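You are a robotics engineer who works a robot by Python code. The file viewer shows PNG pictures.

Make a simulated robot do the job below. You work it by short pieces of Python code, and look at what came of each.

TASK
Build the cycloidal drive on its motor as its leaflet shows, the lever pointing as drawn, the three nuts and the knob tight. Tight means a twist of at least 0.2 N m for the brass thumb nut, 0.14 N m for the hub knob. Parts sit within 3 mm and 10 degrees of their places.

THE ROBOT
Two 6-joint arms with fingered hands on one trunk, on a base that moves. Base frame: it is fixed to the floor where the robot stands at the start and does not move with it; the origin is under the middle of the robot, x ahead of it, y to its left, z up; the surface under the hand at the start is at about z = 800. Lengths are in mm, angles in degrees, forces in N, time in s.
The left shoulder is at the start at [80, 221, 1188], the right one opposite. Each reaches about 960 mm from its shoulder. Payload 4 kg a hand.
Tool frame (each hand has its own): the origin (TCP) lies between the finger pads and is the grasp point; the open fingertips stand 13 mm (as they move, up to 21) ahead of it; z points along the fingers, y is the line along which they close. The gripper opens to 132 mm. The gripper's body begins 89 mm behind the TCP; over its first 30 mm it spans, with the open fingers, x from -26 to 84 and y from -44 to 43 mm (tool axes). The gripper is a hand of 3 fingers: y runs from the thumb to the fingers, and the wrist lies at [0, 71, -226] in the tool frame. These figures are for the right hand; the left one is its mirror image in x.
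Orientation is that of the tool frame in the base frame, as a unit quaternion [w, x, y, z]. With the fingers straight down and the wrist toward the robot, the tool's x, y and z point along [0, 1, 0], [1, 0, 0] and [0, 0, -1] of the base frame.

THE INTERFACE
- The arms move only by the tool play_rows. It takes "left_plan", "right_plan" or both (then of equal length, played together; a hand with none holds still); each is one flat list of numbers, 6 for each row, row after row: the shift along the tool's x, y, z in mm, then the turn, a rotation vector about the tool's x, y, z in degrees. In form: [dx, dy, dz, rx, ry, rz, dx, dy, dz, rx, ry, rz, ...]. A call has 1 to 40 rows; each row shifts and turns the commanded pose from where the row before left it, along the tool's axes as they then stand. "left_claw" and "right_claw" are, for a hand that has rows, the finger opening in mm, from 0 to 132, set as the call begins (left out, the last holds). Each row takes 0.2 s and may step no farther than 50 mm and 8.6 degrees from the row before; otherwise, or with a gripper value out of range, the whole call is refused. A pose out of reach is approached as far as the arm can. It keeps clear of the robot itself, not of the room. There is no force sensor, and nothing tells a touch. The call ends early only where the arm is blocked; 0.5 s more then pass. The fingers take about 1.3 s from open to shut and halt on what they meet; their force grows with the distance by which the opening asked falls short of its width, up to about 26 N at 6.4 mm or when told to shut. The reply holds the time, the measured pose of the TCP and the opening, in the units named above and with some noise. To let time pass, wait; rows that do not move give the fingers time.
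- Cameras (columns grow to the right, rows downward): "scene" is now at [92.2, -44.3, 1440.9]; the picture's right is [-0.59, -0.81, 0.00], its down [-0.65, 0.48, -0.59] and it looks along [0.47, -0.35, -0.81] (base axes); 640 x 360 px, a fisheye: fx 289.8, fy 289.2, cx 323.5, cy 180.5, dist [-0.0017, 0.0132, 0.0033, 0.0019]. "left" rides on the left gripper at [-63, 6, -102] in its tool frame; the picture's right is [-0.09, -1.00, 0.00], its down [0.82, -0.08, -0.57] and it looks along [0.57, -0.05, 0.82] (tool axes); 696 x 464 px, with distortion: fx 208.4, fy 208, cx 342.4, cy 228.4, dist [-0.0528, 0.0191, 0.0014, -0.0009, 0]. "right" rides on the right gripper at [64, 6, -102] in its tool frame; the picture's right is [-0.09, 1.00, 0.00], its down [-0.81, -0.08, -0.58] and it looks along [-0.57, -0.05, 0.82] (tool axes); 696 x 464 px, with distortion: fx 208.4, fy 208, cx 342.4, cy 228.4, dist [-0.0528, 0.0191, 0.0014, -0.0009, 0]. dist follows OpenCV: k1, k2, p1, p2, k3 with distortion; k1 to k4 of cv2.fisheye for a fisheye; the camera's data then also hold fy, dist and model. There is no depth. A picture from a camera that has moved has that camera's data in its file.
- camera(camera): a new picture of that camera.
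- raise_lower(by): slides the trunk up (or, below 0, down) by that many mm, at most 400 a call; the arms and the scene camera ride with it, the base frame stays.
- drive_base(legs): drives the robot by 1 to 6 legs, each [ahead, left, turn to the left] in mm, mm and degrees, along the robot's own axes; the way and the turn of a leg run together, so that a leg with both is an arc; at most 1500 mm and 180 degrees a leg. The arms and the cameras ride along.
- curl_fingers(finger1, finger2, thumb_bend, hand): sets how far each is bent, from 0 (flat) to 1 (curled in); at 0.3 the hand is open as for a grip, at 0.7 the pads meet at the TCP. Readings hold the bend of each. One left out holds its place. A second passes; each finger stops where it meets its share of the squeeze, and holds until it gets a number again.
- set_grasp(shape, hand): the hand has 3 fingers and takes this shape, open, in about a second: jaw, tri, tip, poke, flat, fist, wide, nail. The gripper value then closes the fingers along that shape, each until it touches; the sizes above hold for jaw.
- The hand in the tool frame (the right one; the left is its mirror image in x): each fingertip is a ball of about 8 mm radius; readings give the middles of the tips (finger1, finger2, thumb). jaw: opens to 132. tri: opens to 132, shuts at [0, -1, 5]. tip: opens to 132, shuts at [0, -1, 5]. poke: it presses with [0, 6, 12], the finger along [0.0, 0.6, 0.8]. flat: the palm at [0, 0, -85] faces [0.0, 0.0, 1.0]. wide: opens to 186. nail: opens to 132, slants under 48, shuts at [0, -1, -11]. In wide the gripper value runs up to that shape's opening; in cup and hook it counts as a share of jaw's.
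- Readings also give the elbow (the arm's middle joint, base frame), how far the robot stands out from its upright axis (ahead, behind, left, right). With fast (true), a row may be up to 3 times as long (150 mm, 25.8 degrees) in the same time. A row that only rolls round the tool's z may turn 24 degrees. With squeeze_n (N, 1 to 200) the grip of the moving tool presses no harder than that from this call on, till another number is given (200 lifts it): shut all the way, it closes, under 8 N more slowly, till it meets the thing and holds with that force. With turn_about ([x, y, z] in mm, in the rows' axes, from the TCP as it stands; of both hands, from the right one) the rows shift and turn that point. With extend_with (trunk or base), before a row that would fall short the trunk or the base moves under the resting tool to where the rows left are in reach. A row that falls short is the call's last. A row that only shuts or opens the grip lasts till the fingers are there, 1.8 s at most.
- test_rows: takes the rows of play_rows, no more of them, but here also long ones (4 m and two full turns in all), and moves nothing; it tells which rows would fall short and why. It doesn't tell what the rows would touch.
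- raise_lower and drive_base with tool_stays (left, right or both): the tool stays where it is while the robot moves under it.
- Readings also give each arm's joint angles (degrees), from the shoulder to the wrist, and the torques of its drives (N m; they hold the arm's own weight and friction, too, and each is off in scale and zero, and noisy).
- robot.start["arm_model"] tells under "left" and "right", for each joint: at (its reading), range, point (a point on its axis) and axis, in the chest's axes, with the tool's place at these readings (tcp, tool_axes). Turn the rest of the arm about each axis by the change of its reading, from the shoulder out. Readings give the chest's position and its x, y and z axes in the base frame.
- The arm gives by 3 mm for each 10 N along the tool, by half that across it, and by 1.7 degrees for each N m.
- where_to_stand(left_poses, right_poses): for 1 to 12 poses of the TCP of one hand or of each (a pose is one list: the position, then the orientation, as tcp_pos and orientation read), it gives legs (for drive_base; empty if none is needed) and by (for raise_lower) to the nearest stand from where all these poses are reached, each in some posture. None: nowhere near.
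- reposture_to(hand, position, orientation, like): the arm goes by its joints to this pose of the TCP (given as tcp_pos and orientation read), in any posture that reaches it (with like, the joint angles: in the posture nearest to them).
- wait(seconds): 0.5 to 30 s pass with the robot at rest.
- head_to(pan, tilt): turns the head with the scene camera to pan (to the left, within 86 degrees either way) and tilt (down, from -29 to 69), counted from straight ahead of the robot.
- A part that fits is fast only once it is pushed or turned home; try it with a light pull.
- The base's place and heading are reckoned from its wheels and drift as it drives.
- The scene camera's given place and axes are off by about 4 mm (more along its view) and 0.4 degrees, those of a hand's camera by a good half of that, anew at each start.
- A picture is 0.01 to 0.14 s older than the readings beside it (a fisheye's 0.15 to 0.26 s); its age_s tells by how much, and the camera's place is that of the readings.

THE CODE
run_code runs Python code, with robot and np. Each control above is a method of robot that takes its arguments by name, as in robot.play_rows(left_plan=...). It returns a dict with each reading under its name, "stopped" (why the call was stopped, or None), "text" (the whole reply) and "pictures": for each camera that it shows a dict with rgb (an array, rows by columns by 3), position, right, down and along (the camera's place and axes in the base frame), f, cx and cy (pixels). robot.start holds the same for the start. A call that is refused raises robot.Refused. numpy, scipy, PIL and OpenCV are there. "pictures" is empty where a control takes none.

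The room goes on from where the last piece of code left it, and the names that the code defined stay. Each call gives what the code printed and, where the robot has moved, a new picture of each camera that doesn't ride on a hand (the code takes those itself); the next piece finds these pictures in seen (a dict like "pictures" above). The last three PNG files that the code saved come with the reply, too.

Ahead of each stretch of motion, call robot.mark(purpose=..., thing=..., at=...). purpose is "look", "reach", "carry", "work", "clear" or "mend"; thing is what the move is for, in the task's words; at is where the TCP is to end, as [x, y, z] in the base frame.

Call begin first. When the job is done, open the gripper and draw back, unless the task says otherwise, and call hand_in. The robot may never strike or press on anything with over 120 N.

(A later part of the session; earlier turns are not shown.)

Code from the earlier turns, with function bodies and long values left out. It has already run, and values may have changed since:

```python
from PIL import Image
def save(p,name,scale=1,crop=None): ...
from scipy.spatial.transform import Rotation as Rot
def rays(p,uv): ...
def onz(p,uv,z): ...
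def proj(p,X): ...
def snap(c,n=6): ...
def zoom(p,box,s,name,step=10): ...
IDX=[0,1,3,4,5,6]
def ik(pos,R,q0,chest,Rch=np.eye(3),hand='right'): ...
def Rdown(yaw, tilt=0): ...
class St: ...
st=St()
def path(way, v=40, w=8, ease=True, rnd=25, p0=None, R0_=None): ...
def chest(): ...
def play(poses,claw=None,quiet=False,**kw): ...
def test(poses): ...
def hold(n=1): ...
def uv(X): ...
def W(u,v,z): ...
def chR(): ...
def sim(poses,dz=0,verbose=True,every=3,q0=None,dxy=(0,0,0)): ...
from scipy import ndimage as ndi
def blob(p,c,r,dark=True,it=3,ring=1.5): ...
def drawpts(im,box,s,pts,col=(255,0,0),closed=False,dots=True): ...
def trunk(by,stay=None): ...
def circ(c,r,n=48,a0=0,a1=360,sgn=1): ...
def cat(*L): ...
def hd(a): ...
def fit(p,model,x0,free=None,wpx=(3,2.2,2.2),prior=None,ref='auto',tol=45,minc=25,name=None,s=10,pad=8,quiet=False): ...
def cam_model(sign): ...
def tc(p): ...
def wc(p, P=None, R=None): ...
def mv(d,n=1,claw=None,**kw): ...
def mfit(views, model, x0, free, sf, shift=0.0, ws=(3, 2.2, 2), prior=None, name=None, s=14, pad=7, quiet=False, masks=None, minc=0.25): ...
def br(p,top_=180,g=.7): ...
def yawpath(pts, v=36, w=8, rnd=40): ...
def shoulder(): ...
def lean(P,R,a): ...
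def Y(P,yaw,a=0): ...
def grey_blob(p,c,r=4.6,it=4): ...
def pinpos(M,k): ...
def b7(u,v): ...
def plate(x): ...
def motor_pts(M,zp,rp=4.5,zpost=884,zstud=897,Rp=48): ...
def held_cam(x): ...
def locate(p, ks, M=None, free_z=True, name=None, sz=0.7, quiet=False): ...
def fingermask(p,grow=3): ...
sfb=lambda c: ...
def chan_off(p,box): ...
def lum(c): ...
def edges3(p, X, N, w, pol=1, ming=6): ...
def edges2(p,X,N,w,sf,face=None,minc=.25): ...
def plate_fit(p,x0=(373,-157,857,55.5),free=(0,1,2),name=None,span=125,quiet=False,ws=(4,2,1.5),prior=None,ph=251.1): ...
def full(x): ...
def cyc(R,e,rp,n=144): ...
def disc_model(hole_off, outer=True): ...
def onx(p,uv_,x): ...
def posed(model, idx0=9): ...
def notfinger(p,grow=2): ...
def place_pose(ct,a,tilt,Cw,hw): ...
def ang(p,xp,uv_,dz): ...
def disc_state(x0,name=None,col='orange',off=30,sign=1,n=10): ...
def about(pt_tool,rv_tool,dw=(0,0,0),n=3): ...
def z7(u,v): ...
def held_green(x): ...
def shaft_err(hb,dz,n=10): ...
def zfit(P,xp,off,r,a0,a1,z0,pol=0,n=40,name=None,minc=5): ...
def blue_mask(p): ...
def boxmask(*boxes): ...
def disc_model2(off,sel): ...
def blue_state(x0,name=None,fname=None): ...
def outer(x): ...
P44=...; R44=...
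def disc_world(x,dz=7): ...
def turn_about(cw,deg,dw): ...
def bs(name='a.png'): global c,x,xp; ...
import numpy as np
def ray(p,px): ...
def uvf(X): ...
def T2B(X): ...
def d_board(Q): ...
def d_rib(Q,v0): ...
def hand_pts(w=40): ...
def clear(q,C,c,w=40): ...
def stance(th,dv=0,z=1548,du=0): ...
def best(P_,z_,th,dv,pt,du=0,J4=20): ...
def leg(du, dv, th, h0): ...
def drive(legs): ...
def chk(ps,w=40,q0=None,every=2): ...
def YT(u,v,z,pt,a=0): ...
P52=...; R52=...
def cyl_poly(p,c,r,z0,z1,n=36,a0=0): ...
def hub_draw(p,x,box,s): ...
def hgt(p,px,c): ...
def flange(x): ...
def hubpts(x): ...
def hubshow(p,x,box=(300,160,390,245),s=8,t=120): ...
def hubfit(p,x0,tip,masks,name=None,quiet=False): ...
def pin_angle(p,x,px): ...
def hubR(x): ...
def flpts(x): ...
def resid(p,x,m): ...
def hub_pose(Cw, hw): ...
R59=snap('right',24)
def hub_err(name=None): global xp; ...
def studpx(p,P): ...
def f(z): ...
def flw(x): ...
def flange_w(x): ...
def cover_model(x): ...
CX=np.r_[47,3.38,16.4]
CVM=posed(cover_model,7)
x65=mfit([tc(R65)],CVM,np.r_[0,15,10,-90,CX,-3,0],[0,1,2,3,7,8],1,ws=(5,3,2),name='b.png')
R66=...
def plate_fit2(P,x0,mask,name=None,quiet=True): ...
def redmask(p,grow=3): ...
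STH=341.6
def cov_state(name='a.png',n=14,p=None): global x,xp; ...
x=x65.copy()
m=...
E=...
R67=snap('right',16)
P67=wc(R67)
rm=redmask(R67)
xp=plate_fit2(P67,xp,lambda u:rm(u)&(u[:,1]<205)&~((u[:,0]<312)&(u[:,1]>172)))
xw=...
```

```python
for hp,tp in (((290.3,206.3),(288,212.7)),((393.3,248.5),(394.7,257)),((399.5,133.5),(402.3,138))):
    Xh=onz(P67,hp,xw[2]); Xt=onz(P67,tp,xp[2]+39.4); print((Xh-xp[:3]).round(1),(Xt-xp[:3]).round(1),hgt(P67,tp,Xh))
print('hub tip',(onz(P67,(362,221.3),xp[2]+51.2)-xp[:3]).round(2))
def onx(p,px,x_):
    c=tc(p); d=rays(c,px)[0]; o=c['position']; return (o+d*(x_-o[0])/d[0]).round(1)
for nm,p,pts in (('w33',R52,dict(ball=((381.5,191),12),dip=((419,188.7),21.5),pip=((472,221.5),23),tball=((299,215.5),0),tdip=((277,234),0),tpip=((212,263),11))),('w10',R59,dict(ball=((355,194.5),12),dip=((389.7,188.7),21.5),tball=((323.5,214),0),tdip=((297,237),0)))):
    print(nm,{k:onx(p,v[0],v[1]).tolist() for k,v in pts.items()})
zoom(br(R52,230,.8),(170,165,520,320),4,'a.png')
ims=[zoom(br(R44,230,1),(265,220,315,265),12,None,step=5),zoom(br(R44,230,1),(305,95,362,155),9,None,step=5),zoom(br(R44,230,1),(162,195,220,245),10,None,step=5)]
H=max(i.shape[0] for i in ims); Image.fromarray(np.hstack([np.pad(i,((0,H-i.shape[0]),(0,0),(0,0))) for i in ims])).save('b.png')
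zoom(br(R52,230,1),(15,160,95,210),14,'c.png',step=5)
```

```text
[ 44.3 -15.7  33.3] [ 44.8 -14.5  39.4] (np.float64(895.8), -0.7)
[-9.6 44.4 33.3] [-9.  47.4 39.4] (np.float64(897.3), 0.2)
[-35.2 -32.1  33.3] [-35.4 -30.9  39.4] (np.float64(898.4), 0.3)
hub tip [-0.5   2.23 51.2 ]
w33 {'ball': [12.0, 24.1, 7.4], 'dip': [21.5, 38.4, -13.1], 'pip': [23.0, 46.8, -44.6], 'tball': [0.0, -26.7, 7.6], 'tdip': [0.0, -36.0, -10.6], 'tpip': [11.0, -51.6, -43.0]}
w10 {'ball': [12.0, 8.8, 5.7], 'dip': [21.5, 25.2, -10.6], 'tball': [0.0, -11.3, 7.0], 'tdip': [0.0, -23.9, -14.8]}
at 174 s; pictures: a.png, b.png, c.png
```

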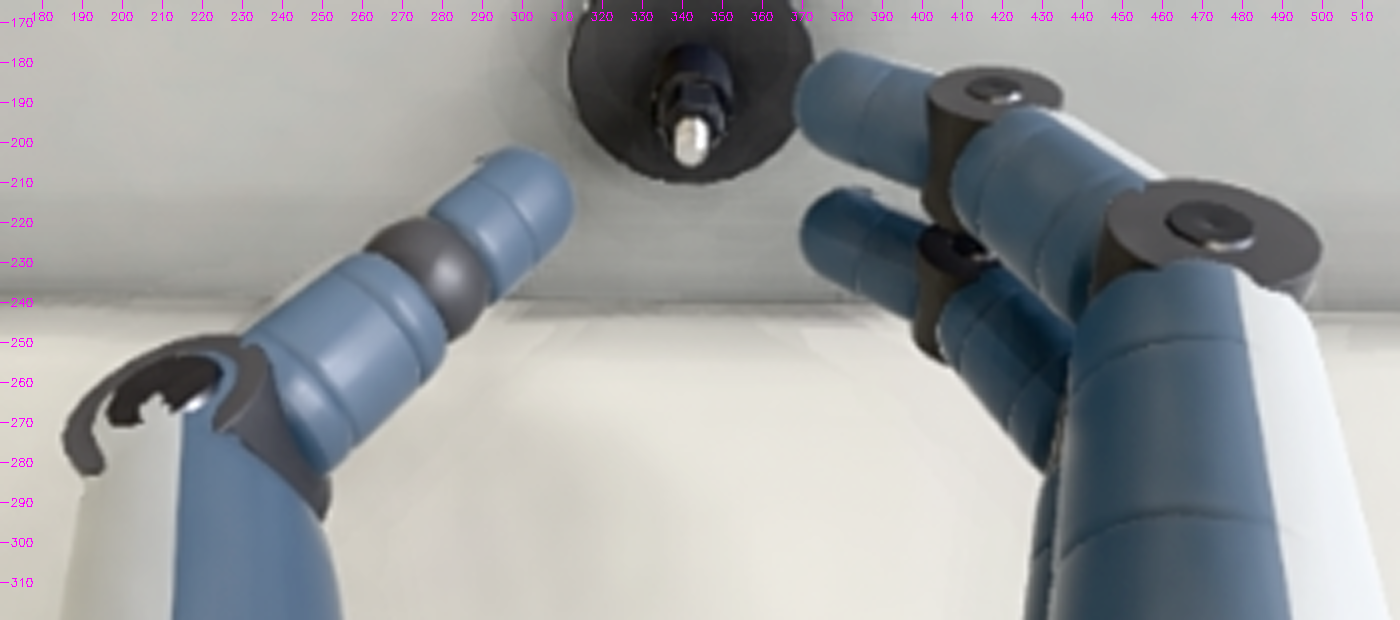

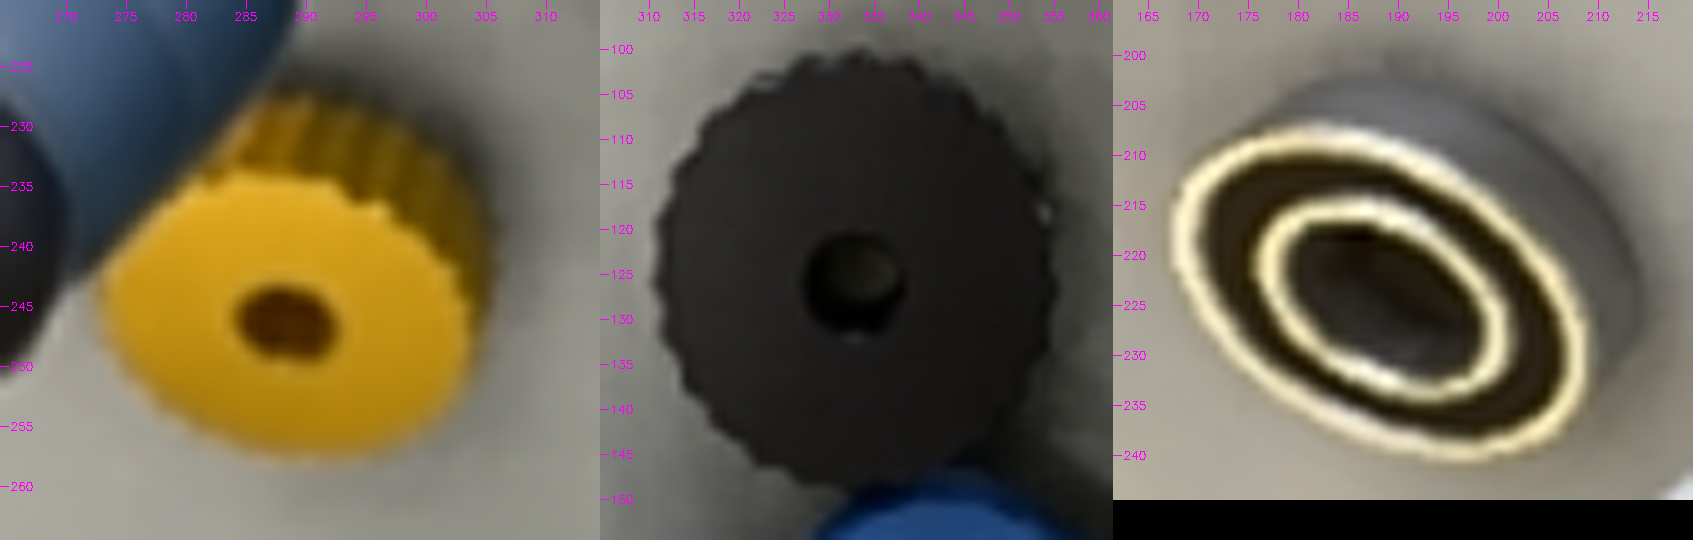

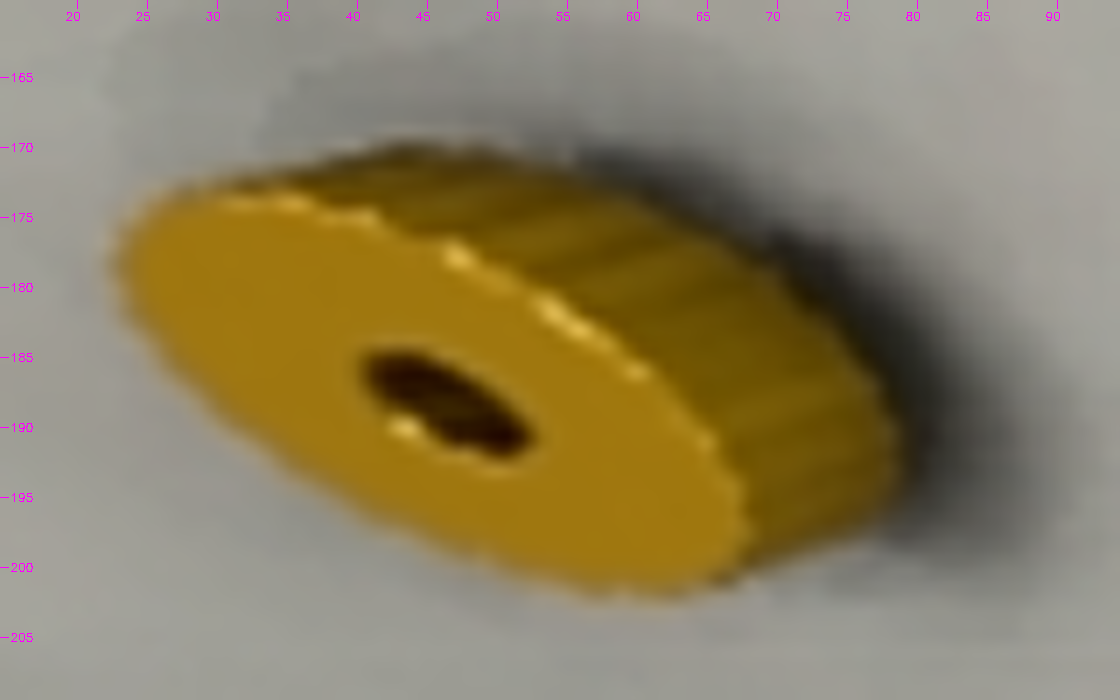

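```python
def nut_model(x):
    # top centre, r, hole r, height; camera set in NM_cam
    d=NM_cam-x[:3]; a=np.degrees(np.arctan2(d[1],d[0]))
    return cat(circ(x[:3],x[3],40,a+95,a+265),circ(x[:3]-[0,0,x[5]],x[3],30,a-70,a+70),circ(x[:3],x[4],16,sgn=-1))
for Pk,px in ((P52,(46.7,188.3)),(P44,(288.3,246.5)),(P44,(409.8,297.5))):
    NM_cam=Pk['position']; xn=mfit([Pk],nut_model,np.r_[onz(Pk,px,810),13.5,3.4,10],[0,1,3,4,5],0,ws=(2.5,1.5),masks=[notfinger(Pk)])
st.xp=np.array([373.4,-155.2,855.2,55]); STUD={k:st.xp[:3]+47*hd(a) for k,a in (('far',341.6),('left',101.6),('right',221.6))}
def yawrange(P,dz,dxy=(0,0,0),z=0):
    q=np.array([-55,5,0,80,-20,-60,-150.]); ok=[]; rows=[]
    for psi in range(230,-170,-10):
        qn,e=ik(P,Rdown(psi),q,chest()+[0,0,dz]+np.array(dxy),chR()); 
        if e<30: q=qn
        rows.append((psi,round(e),qn[IDX].round().astype(int).tolist()))
    return rows
for k,P_ in STUD.items():
    for dz in (0,39):
        for zt in (48,55):
            rows=yawrange(P_+[0,0,zt],dz); print(k,dz,zt,''.join('.' if r[1]<1 else 'x' for r in rows),'min J6',min(r[2][4] for r in rows),'max e',max(r[1] for r in rows[5:-6]))
for r_ in yawrange(STUD['right']+[0,0,48],39): print(r_)
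```

```text
fit [ 686.66 -386.26  810.     12.58    3.26   12.33] sd [0.04 0.08 0.06 0.06 0.13] n [83] med 0.16
fit [ 370.47 -603.08  810.     12.65    3.34   13.33] sd [0.06 0.1  0.1  0.07 0.31] n [59] med 0.2
fit [ 482.89 -671.08  810.     12.67    3.16   12.64] sd [0.07 0.12 0.09 0.09 0.22] n [80] med 0.18
far 0 48 xxx...................................xx min J6 -113 max e 0
far 0 55 xxx...................................xx min J6 -115 max e 0
far 39 48 xxx...............xxxxx.xxxxxxxxxxxxxxxx min J6 -98 max e 60
far 39 55 xxx.................x..xxxxxxxxxxxxxxxxx min J6 -101 max e 64
left 0 48 xx...................................xxx min J6 -114 max e 0
left 0 55 xx...............xxxx................xxx min J6 -115 max e 4
left 39 48 xx................xx..xxxxxxxxxxxxxxxxxx min J6 -100 max e 69
left 39 55 xx...................................xxx min J6 -103 max e 0
right 0 48 xx.............xxxxxxxxx.............xxx min J6 -115 max e 35
right 0 55 xx.............xxxxxxxxxx............xxx min J6 -115 max e 40
right 39 48 xx................xxx................xxx min J6 -115 max e 3
right 39 55 xx...............xxxxx...............xxx min J6 -115 max e 9
(230, 46, [-62, -5, 86, -12, -40, -172])
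(220, 20, [-58, -4, 86, -8, -42, -172])
(210, 0, [-56, -4, 86, -8, -43, -167])
(200, 0, [-58, -3, 86, -18, -46, -151])
(190, 0, [-60, -2, 85, -27, -50, -136])
(180, 0, [-62, -1, 84, -33, -56, -124])
(170, 0, [-63, 0, 82, -37, -62, -113])
(160, 0, [-64, 2, 80, -39, -69, -103])
(150, 0, [-64, 4, 78, -40, -75, -95])
(140, 0, [-65, 6, 75, -40, -81, -87])
(130, 0, [-65, 8, 73, -40, -87, -79])
(120, 0, [-64, 10, 70, -38, -93, -71])
(110, 0, [-64, 12, 68, -36, -98, -63])
(100, 0, [-63, 14, 65, -32, -102, -55])
(90, 0, [-62, 16, 62, -29, -106, -47])
(80, 0, [-61, 17, 60, -24, -109, -38])
(70, 0, [-59, 18, 58, -19, -112, -30])
(60, 0, [-58, 19, 57, -14, -114, -21])
(50, 1, [-57, 20, 56, -8, -115, -12])
(40, 3, [-55, 21, 55, -2, -115, -3])
(30, 2, [-54, 20, 55, 4, -115, 7])
(20, 0, [-52, 20, 56, 10, -115, 16])
(10, 0, [-51, 19, 57, 16, -113, 25])
(0, 0, [-50, 18, 59, 22, -111, 34])
(-10, 0, [-49, 16, 61, 26, -108, 42])
(-20, 0, [-47, 15, 64, 31, -105, 51])
(-30, 0, [-47, 13, 66, 34, -100, 59])
(-40, 0, [-46, 11, 69, 37, -96, 67])
(-50, 0, [-45, 9, 71, 39, -90, 74])
(-60, 0, [-45, 7, 74, 40, -85, 82])
(-70, 0, [-45, 5, 76, 41, -79, 90])
(-80, 0, [-46, 3, 79, 40, -72, 99])
(-90, 0, [-46, 1, 81, 38, -66, 108])
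(-100, 0, [-47, 0, 83, 35, -59, 118])
(-110, 0, [-49, -2, 84, 30, -53, 129])
(-120, 0, [-50, -3, 85, 23, -48, 142])
(-130, 0, [-52, -3, 86, 14, -44, 158])
(-140, 5, [-53, -4, 86, 6, -43, 172])
(-150, 32, [-50, -4, 86, 10, -41, 172])
(-160, 58, [-47, -5, 86, 14, -39, 172])
at 174 s; pictures: none, as the robot has not moved
```

```python
def margins(P,dz,dxy=(0,0,0)):
    q=np.array([-55,5,0,80,-20,-60,-150.]); J6=0; J4=999; E=0
    for psi in range(190,-125,-15):
        qn,e=ik(P,Rdown(psi),q,chest()+[0,0,dz]+np.array(dxy),chR()); q=qn; J6=min(J6,q[5]); J4=min(J4,q[3]); E=max(E,e)
    return (round(J6),round(J4),round(E))
for dz in (0,10,20,30):
    print(dz,{k:[margins(P_+[0,0,zt],dz) for zt in (47,56)] for k,P_ in STUD.items()},'knob',[margins(st.xp[:3]+[0,0,zt],dz) for zt in (57,67)])
for du,dz in ((-30,10),(-45,10),(-45,20),(-60,10)):
    print(du,dz,'right',[margins(STUD['right']+[0,0,zt],dz,W(du,0,0)) for zt in (47,56)],'knob',[margins(st.xp[:3]+[0,0,zt],dz,W(du,0,0)) for zt in (57,67)])
N1=np.array([370.5,-603.1,0]); N2=np.array([482.9,-671.1,0])
for nm,P_ in (('n1',N1),('n2',N2)):
    for dz in (0,15):
        print(nm,dz,[(psi,ik(P_+[0,0,814],Rdown(psi),[0,20,0,50,-30,-50,-130],chest()+[0,0,dz],chR())[0][IDX].round().tolist(),round(ik(P_+[0,0,814],Rdown(psi),[0,20,0,50,-30,-50,-130],chest()+[0,0,dz],chR())[1])) for psi in (120,135)])
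```

```text
0 {'far': [(-113, 38, 0), (-115, 41, 1)], 'left': [(-114, 41, 0), (-115, 41, 5)], 'right': [(-115, 63, 34), (-115, 67, 41)]} knob [(-115, 43, 19), (-115, 39, 27)]
10 {'far': [(-110, 33, 0), (-113, 38, 0)], 'left': [(-111, 37, 0), (-114, 40, 0)], 'right': [(-115, 60, 26), (-115, 63, 33)]} knob [(-115, 45, 11), (-115, 43, 19)]
20 {'far': [(-106, 27, 0), (-109, 33, 0)], 'left': [(-108, 31, 0), (-111, 36, 0)], 'right': [(-115, 58, 18), (-115, 60, 25)]} knob [(-115, 46, 3), (-115, 45, 11)]
30 {'far': [(-101, 2, 71), (-105, 26, 0)], 'left': [(-104, 24, 0), (-108, 31, 0)], 'right': [(-115, 56, 10), (-115, 57, 17)]} knob [(-113, 44, 0), (-115, 46, 3)]
-30 10 right [(-115, 53, 18), (-115, 54, 26)] knob [(-115, 43, 0), (-115, 41, 8)]
-45 10 right [(-115, 50, 13), (-115, 51, 21)] knob [(-113, 39, 0), (-115, 41, 2)]
-45 20 right [(-115, 50, 5), (-115, 50, 12)] knob [(-110, 34, 0), (-113, 39, 0)]
-60 10 right [(-115, 48, 8), (-115, 47, 16)] knob [(-110, 33, 0), (-114, 37, 0)]
n1 0 [(120, [-0.0, -2.0, 75.0, -36.0, -48.0, -119.0], 0), (135, [2.0, -3.0, 77.0, -25.0, -39.0, -140.0], 0)]
n1 15 [(120, [-0.0, -0.0, 71.0, -37.0, -46.0, -116.0], 0), (135, [2.0, -2.0, 73.0, -27.0, -37.0, -138.0], 0)]
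n2 0 [(120, [3.0, 23.0, 42.0, -40.0, -39.0, -115.0], 0), (135, [5.0, 20.0, 46.0, -27.0, -32.0, -139.0], 0)]
n2 15 [(120, [3.0, 25.0, 35.0, -44.0, -35.0, -110.0], 0), (135, [5.0, 23.0, 39.0, -31.0, -28.0, -135.0], 0)]
at 174 s; pictures: none, as the robot has not moved
```

```python
trunk(15); st.C,st.c=chR(),chest()
robot.mark(purpose='reach',thing='brass thumb nut',at=[370.5,-602,815])
N1=np.array([370.5,-601.5,0])
ps=path([Y(st.p+[0,0,18],160,1),Y(W(425,-200,935),152),Y(W(505,-415,880),138),Y(N1+[0,0,842],133)],v=40,w=8,rnd=25)
print([uv(p[0]).tolist() for p in ps[:4]])
w,_=sim(ps,verbose=False); t=test(ps+[Y(N1+[0,0,812],133)]); print(w,t[:30])
def nut_fit(P,x0,free=(0,1,2),name=None,masks=None,quiet=False,ws=(4,2.5,1.5),sf=0):
    global NM_cam
    NM_cam=np.array(P['position']); return mfit([P],nut_model,x0,list(free),sf,ws=ws,masks=[masks or notfinger(P)],name=name,quiet=quiet,s=20)
if w<1 and 'every row' in t:
    play(ps[:3],quiet=True); play(ps[3:],claw=38)
    R68=snap('right',12); P68=wc(R68)
    xn=nut_fit(P68,np.r_[N1[:2],813,12.5,3.3,12.5],free=(0,1,3,4,5),name='a.png'); save(br(R68,230,1),'b.png',2)
```

```text
t 174.5 stop None tcp [ 384.1 -162.2  919.5] d [ 0.4 -2.9 -2. ] drot [-0.07  0.16 -0.33] yaw 161.1 w 82.4 q [-63.5, 7.6, 0.0, 79.3, -42.0, -70.6, -106.8] tau [0.51, 12.04, 0.49, 6.16, -0.54, 0.08, -0.04] chest [-1.8, -203.5, 1563.6]
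[[414.0, -35.0, 937.0], [417.0, -70.0, 939.0], [419.0, -107.0, 937.0], [421.0, -145.0, 936.0]]
4.941588120002043e-10 every row is in reach
right fi
t 179.3 stop None tcp [ 368.8 -603.8  840.4] d [-1.7 -2.3 -1.6] drot [-0.11 -0.04 -0.18] yaw 132.8 w 39.0 q [1.9, -4.2, 0.0, 80.2, -26.4, -42.3, -137.9] tau [0.29, 7.65, 0.39, 5.84, -0.33, 0.19, 0.03] chest [-4.4, -206.6, 1562.7]
fit [ 372.45 -601.74  813.     12.41    3.36   14.39] sd [0.07 0.06 0.07 0.06 0.52] n [68] med 0.25
at 179 s; pictures: scene, a.png, b.png
```

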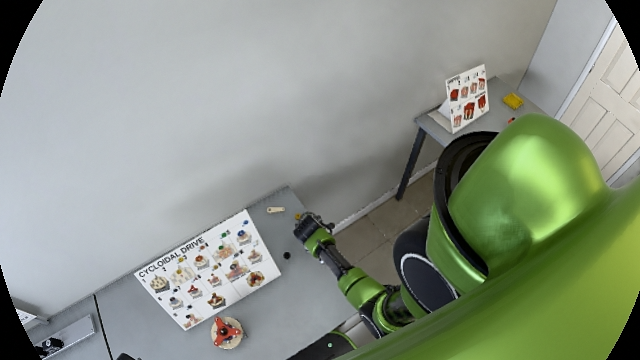

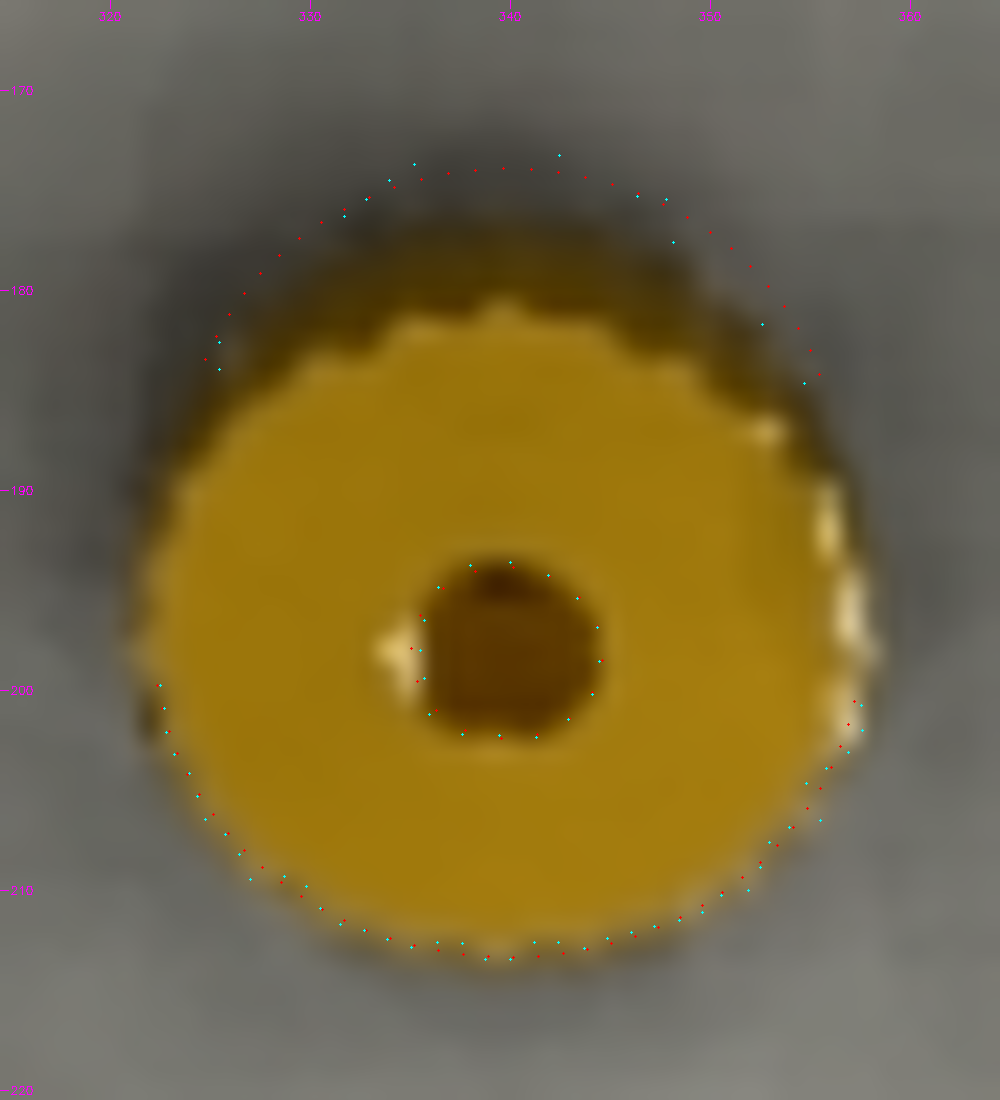

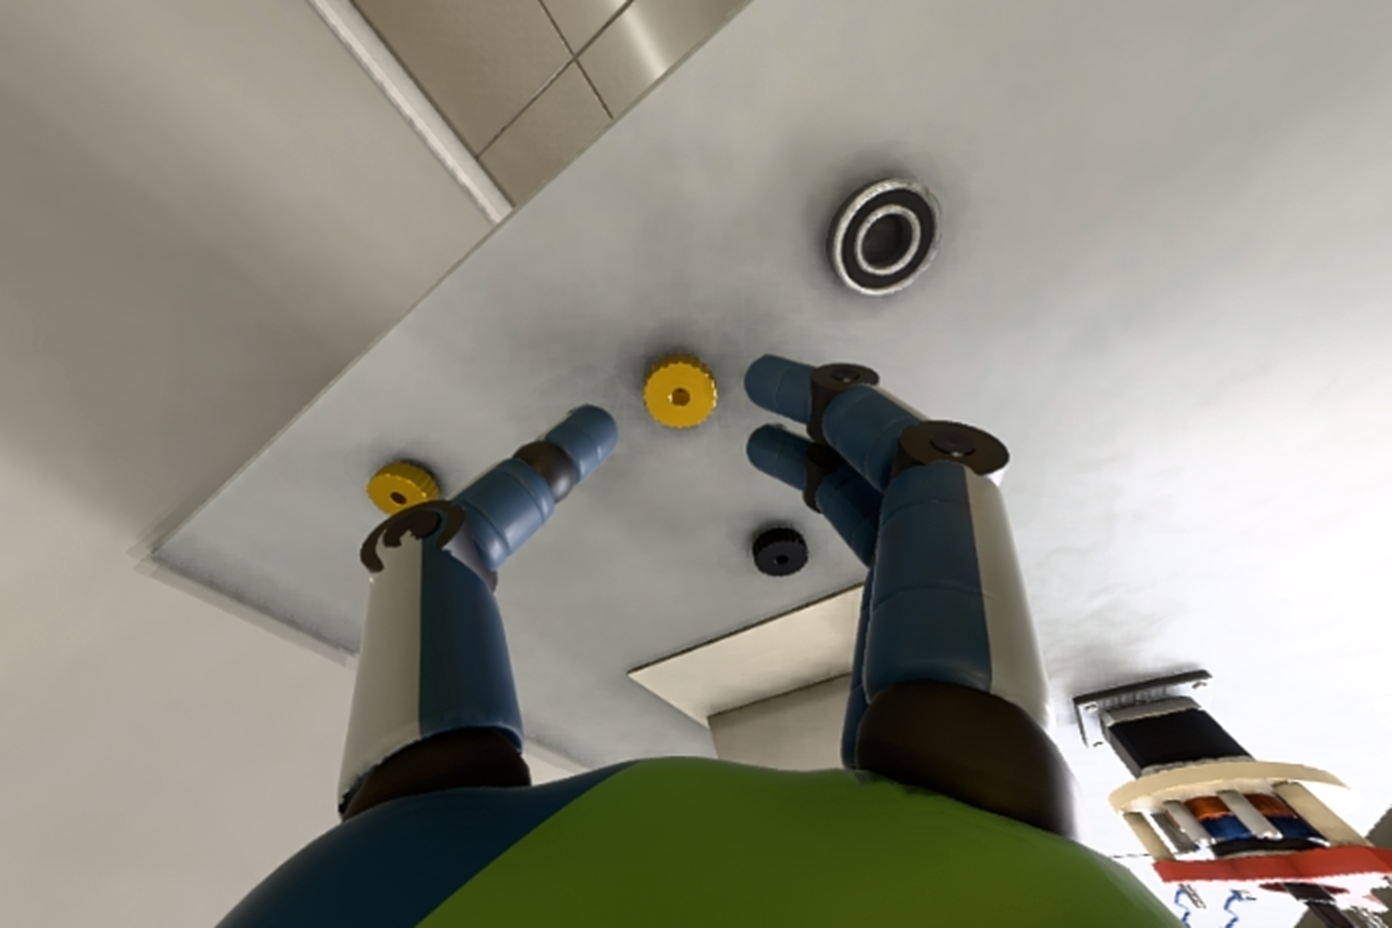

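```python
def brass(p):
    q=dict(p); c=p['rgb'].astype(float); s=(c[...,0]-c[...,2])/(c[...,0]+c[...,2]+12); q['rgb']=np.repeat(np.clip(s*280,0,255)[...,None],3,2).astype(np.uint8); return q
def nut_outline(x):
    X,N=nut_model(x); return X[:70],N[:70]
for Pk,px in ((P52,(46.7,188.3)),(P44,(288.3,246.5)),(P44,(409.8,297.5)),(P68,(340,198))):
    NM_cam=Pk['position']; B=brass(Pk); xn=mfit([B],nut_outline,np.r_[onz(Pk,px,810.5),12.6,3.4,10],[0,1,3,5],1,ws=(2.5,1.5),masks=[notfinger(Pk)],name='a.png',s=20); print('hole',onz(Pk,px,810.5).round(2))
zoom(br(R68,250,1),(530,325,696,464),7,'b.png')
```

```text
fit [ 686.65 -385.27  810.5    12.13    3.4     9.69] sd [0.05 0.12 0.08 0.17] n [70] med 0.15
hole [ 686.59 -385.12  810.5 ]
fit [ 370.92 -602.25  810.5    12.35    3.4     8.77] sd [0.07 0.14 0.1  0.36] n [62] med 0.12
hole [ 370.63 -602.75  810.5 ]
fit [ 482.88 -670.35  810.5    11.79    3.4    10.3 ] sd [0.13 0.19 0.14 0.32] n [69] med 0.19
hole [ 482.75 -670.4   810.5 ]
fit [ 373.84 -601.19  810.5    12.29    3.4     9.48] sd [0.12 0.1  0.1  0.67] n [70] med 0.26
hole [ 373.28 -601.01  810.5 ]
at 179 s; pictures: a.png, b.png
```

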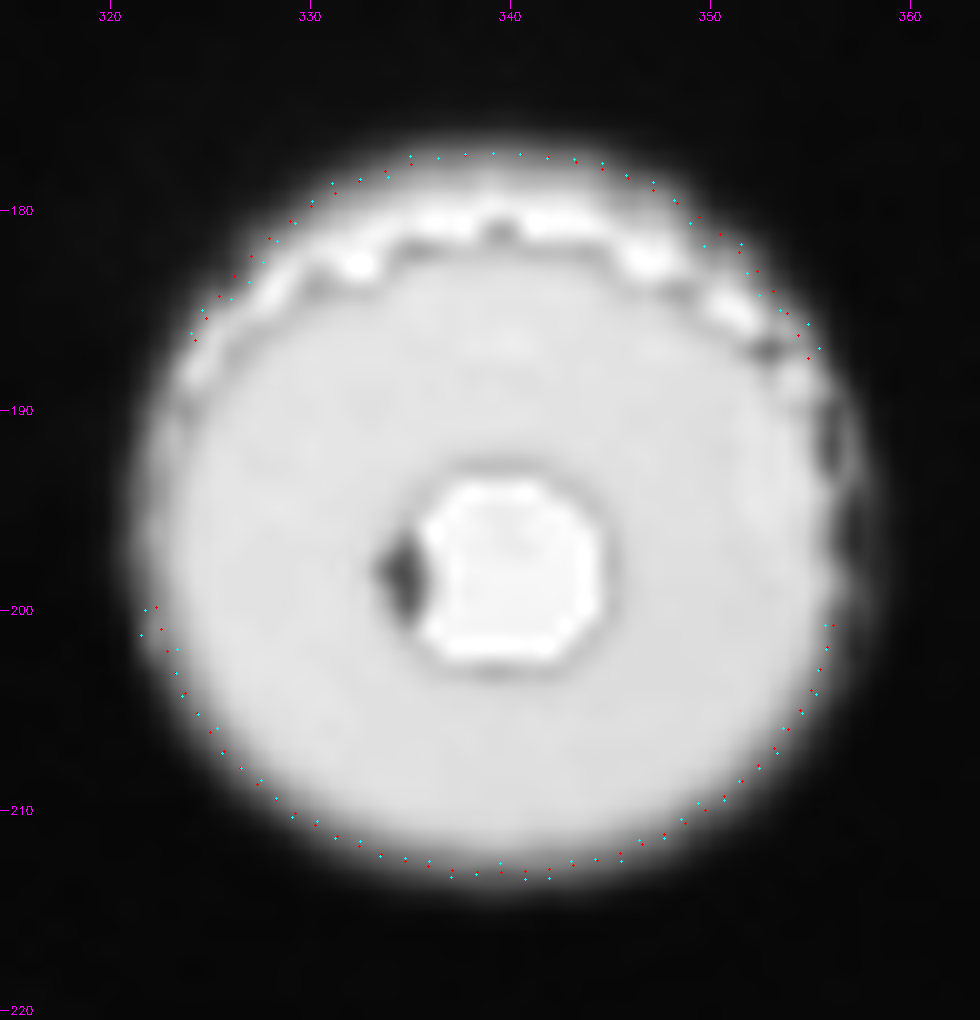

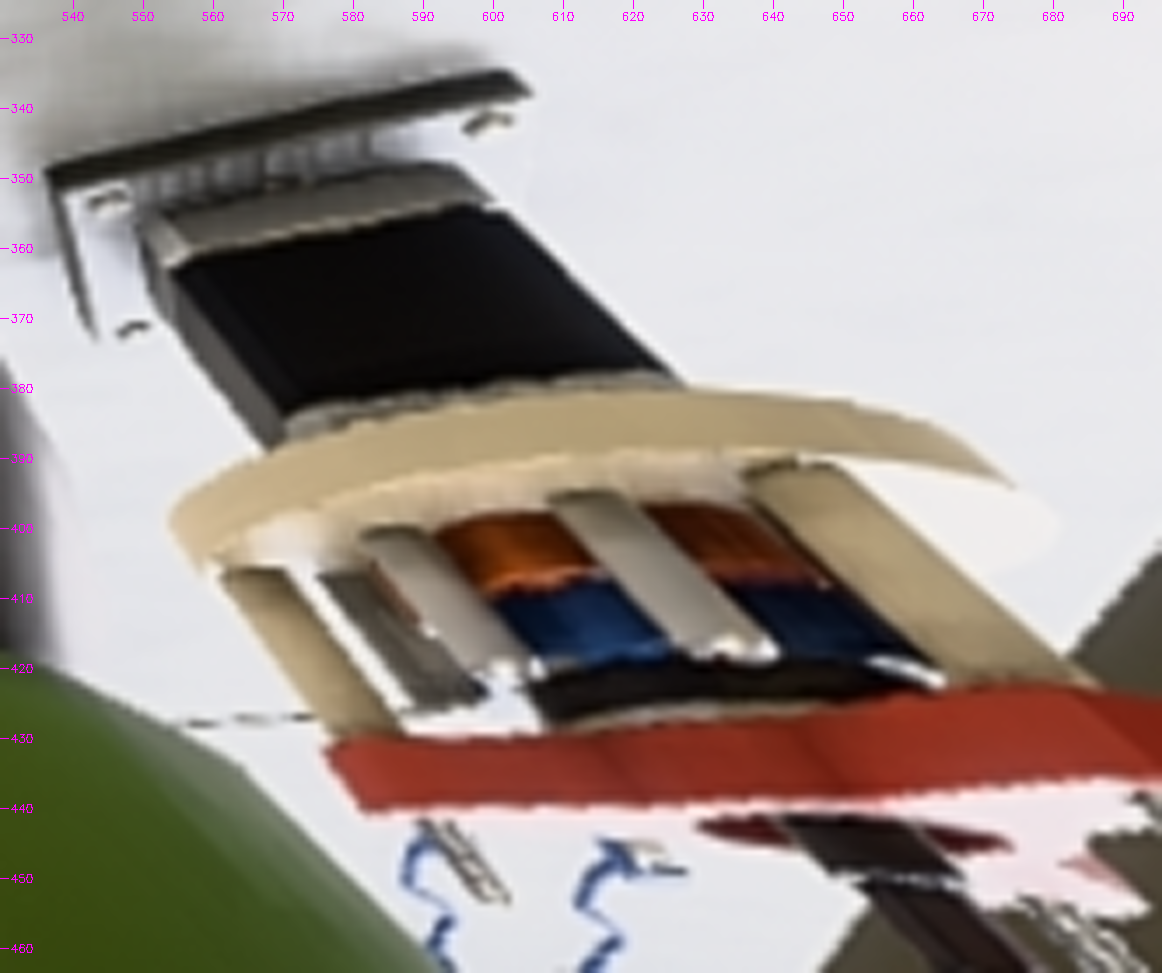

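```python
Rg=Rdown(133); Pg=np.array([373.2,-601.1,0])-0.8*Rg[:,1]
play(path([(Pg+[0,0,824],Rg),(Pg+[0,0,815.3],Rg)],v=8))
def nut_top(x):
    # tool frame: centre of the top, r, hole r, two tilts
    X,N=cat(circ(np.zeros(3),x[3],60),circ(np.zeros(3),x[4],20,sgn=-1)); R=Rot.from_rotvec(np.radians([x[5],x[6],0])).as_matrix(); return X@R.T+x[:3],N@R.T
def hole_px(p,c,r=7):
    b=blob(p,c,r); return b
R69=snap('right',10); x=mfit([tc(R69)],nut_top,np.r_[0,0.8,5.5,12.3,3.35,0,0],[0,1,2],0,ws=(3,2),name='a.png',s=22)
```

```text
t 180.7 stop None tcp [ 370.7 -602.9  814.9] d [-3.  -1.2 -0.4] drot [ 0.    0.   -0.18] yaw 132.8 w 39.1 q [1.7, -1.9, 0.0, 73.0, -29.2, -38.1, -134.2] tau [0.94, 7.19, 0.48, 4.8, -0.22, 0.14, -0.02] chest [-4.6, -206.3, 1562.7]
fit [ 2.64  0.69  0.66 12.3   3.35  0.    0.  ] sd [0.15 0.04 0.24] n [80] med 0.25
at 181 s; pictures: scene, a.png
```

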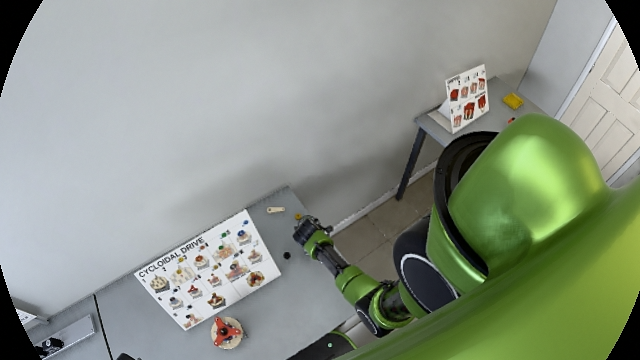

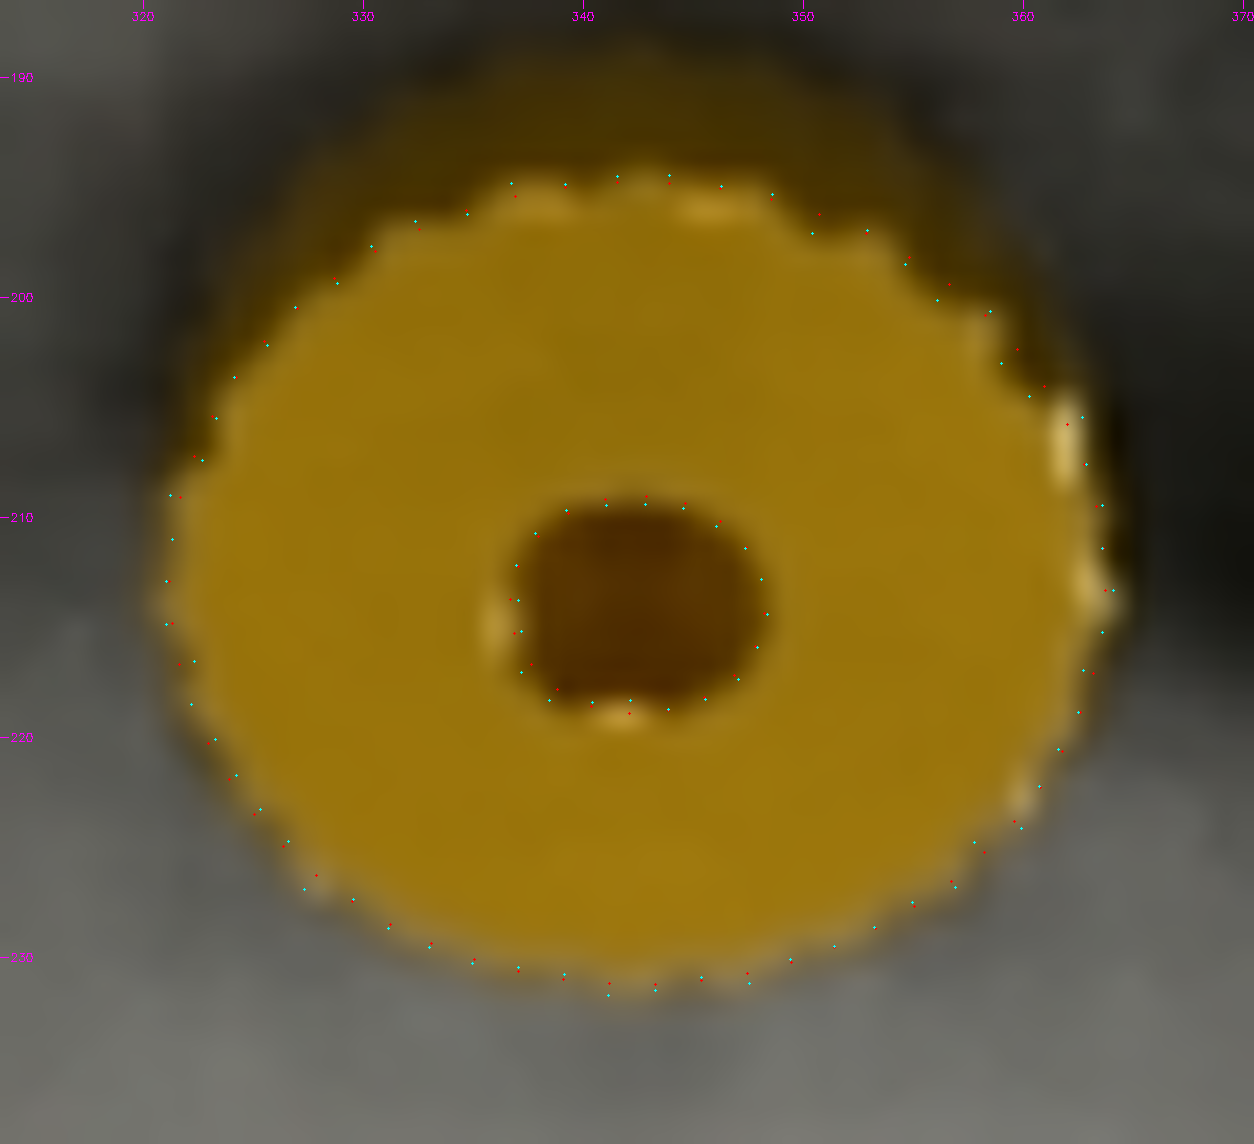

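```python
x=mfit([tc(R69)],nut_top,np.r_[0,0.8,5.5,12.7,3.4,0,0],[0,1,3,4],0,ws=(2,1.5)); NR,NH=x[3],x[4]
if abs(x[0])>1: mv(st.R@[x[0],0,0],1,quiet=True)
play(hold(1),claw=0,squeeze_n=6); print(st.r['right_fingertips'])
R70=snap('right',8)
robot.mark(purpose='carry',thing='brass thumb nut',at=(STUD['left']+[0,0,55]).tolist())
play(path([(st.p+[0,0,22],st.R)],v=9)); print(st.r['right_fingertips'])
R71=snap('right',14)
Image.fromarray(np.hstack([zoom(br(p,200,.9),(310,178,380,245),10,None,step=5) for p in (R70,R71)])).save('b.png')
for p in (R70,R71): x=mfit([tc(p)],nut_top,np.r_[0,1,5.5,NR,NH,0,0],[0,1,2],0,ws=(2.5,1.5),masks=[notfinger(p)],name='a.png',s=22)
```

```text
fit [-0.27  0.42  5.5  12.88  3.49  0.    0.  ] sd [0.04 0.04 0.03 0.05] n [80] med 0.23
t 181.9 stop None tcp [ 370.4 -602.9  815. ] d [-3.3 -1.2 -0.3] drot [ 0.    0.   -0.18] yaw 132.8 w 19.6 q [1.7, -2.0, 0.0, 73.1, -29.2, -38.1, -134.2] tau [0.64, 6.72, 0.49, 5.14, -0.2, 0.3, -0.02] chest [-4.7, -206.3, 1562.7]
[[12.3, 17.4, 4.8], [-11.7, 17.1, 5.2], [0.0, -20.3, 4.5]]
t 183.1 stop None tcp [ 372.4 -605.7  835.3] d [-1.3 -4.  -2. ] drot [ 0.    0.   -0.18] yaw 132.8 w 19.5 q [1.8, -3.2, 0.0, 78.3, -27.0, -41.5, -137.1] tau [1.07, 7.41, 0.46, 6.43, -0.16, 0.22, -0.02] chest [-4.3, -206.6, 1562.6]
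[[12.3, 15.9, 5.1], [-12.4, 16.0, 4.5], [0.0, -17.6, 3.1]]
fit [-0.66  0.22  5.74 12.88  3.49  0.    0.  ] sd [0.17 0.04 0.28] n [71] med 0.23
fit [-1.77  0.45  6.78 12.88  3.49  0.    0.  ] sd [0.26 0.05 0.47] n [53] med 0.26
at 183 s; pictures: scene, b.png, a.png
```

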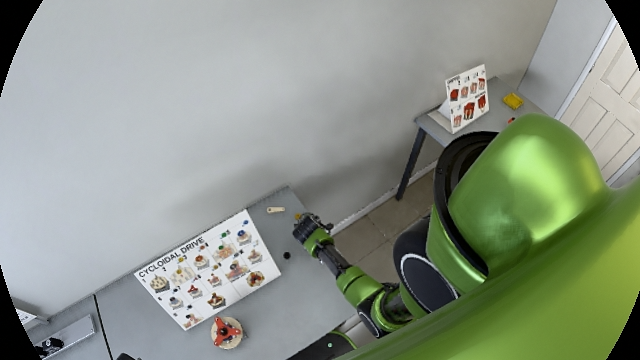

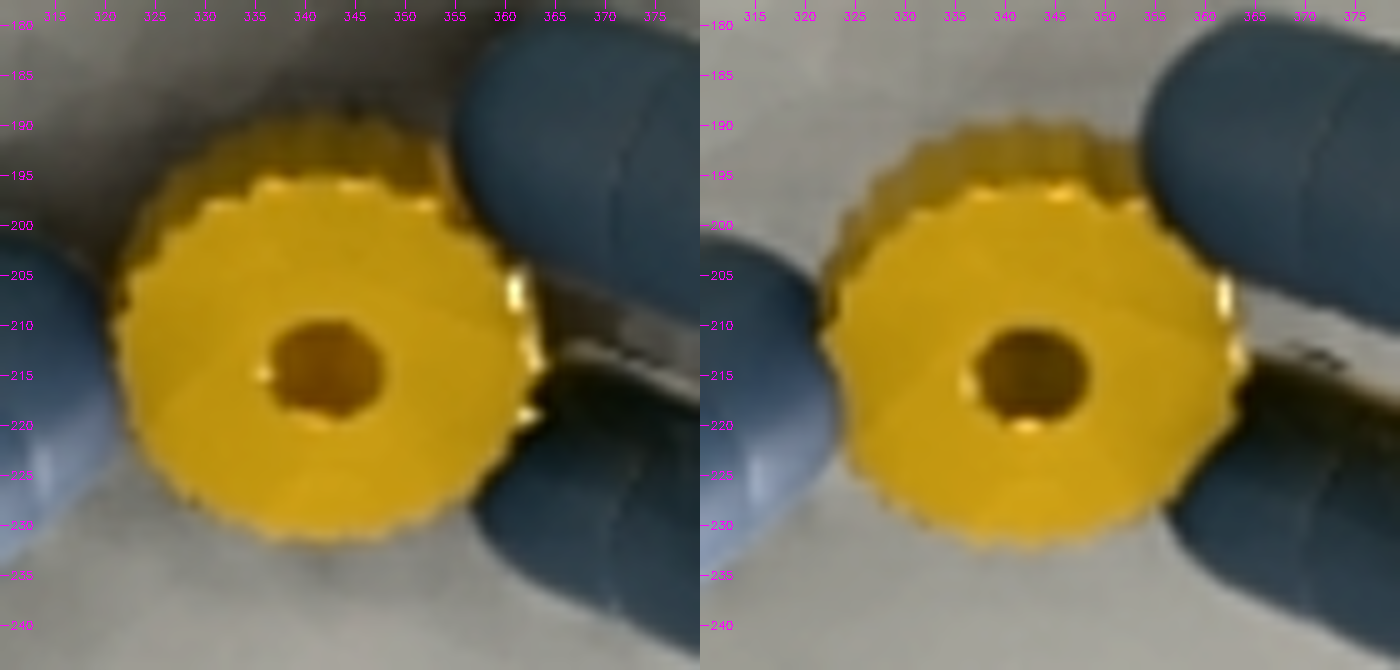

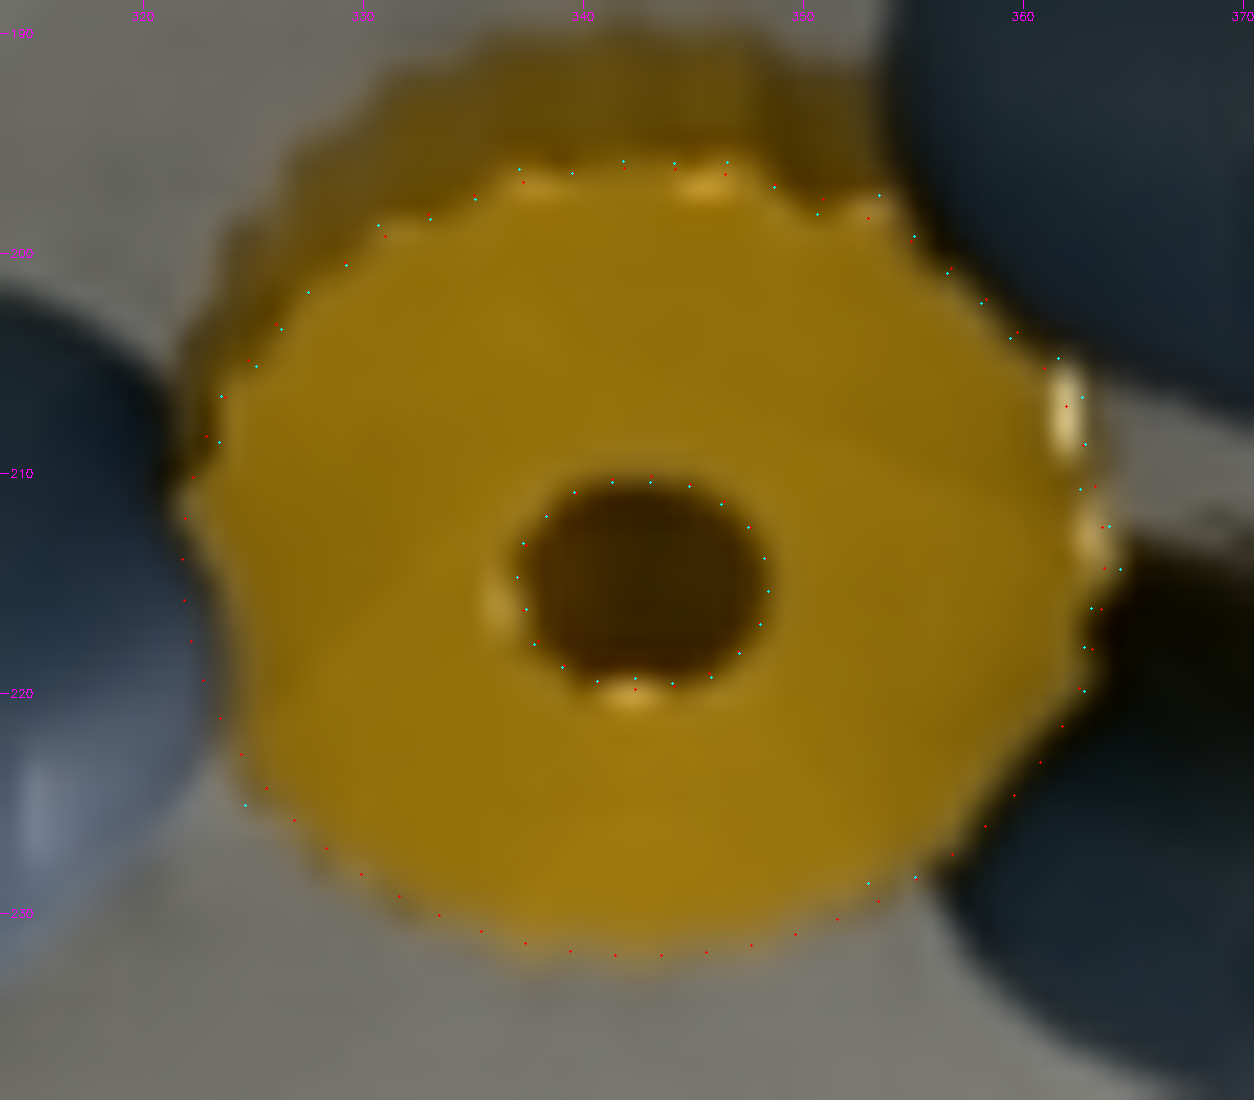

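```python
S_=STUD['left']
ps=path([Y(W(515,-430,875),138),Y(W(425,-215,935),162),Y(S_+W(0,-45,86),186),Y(S_+[0,0,84],192)],v=42,w=8,rnd=25)
w,_=sim(ps,verbose=False); t=test(ps+[Y(S_+[0,0,52],192)]); print(w,t[:30],[uv(p[0]).tolist() for p in ps[-6:]])
if w<1 and 'every row' in t:
    play(ps); print(st.r['right_fingertips'])
    R72=snap('right',16); P72=wc(R72); zoom(br(R72,230,.9),(250,50,440,250),6,'a.png')
    zoom(br(R72,200,.9),(310,165,380,245),14,'b.png',step=5)
```

```text
9.606224146488896e-10 every row is in reach
right fi [[413.0, -168.0, 937.0], [403.0, -129.0, 938.0], [393.0, -90.0, 939.0], [384.0, -51.0, 941.0], [380.0, -11.0, 940.0], [380.0, 9.0, 939.0]]
t 187.0 stop None tcp [ 366.8 -111.2  938.6] d [ 2.9 -2.  -0.6] drot [-0.06 -0.25 -0.72] yaw 191.3 w 19.4 q [-65.0, 7.2, 0.0, 83.8, -26.3, -59.3, -136.9] tau [0.52, 11.5, 0.44, 6.81, -0.28, 0.23, -0.02] chest [-2.9, -203.2, 1562.1]
[[12.3, 15.9, 5.1], [-12.4, 16.0, 4.5], [0.0, -17.6, 3.1]]
at 187 s; pictures: scene, a.png, b.png
```

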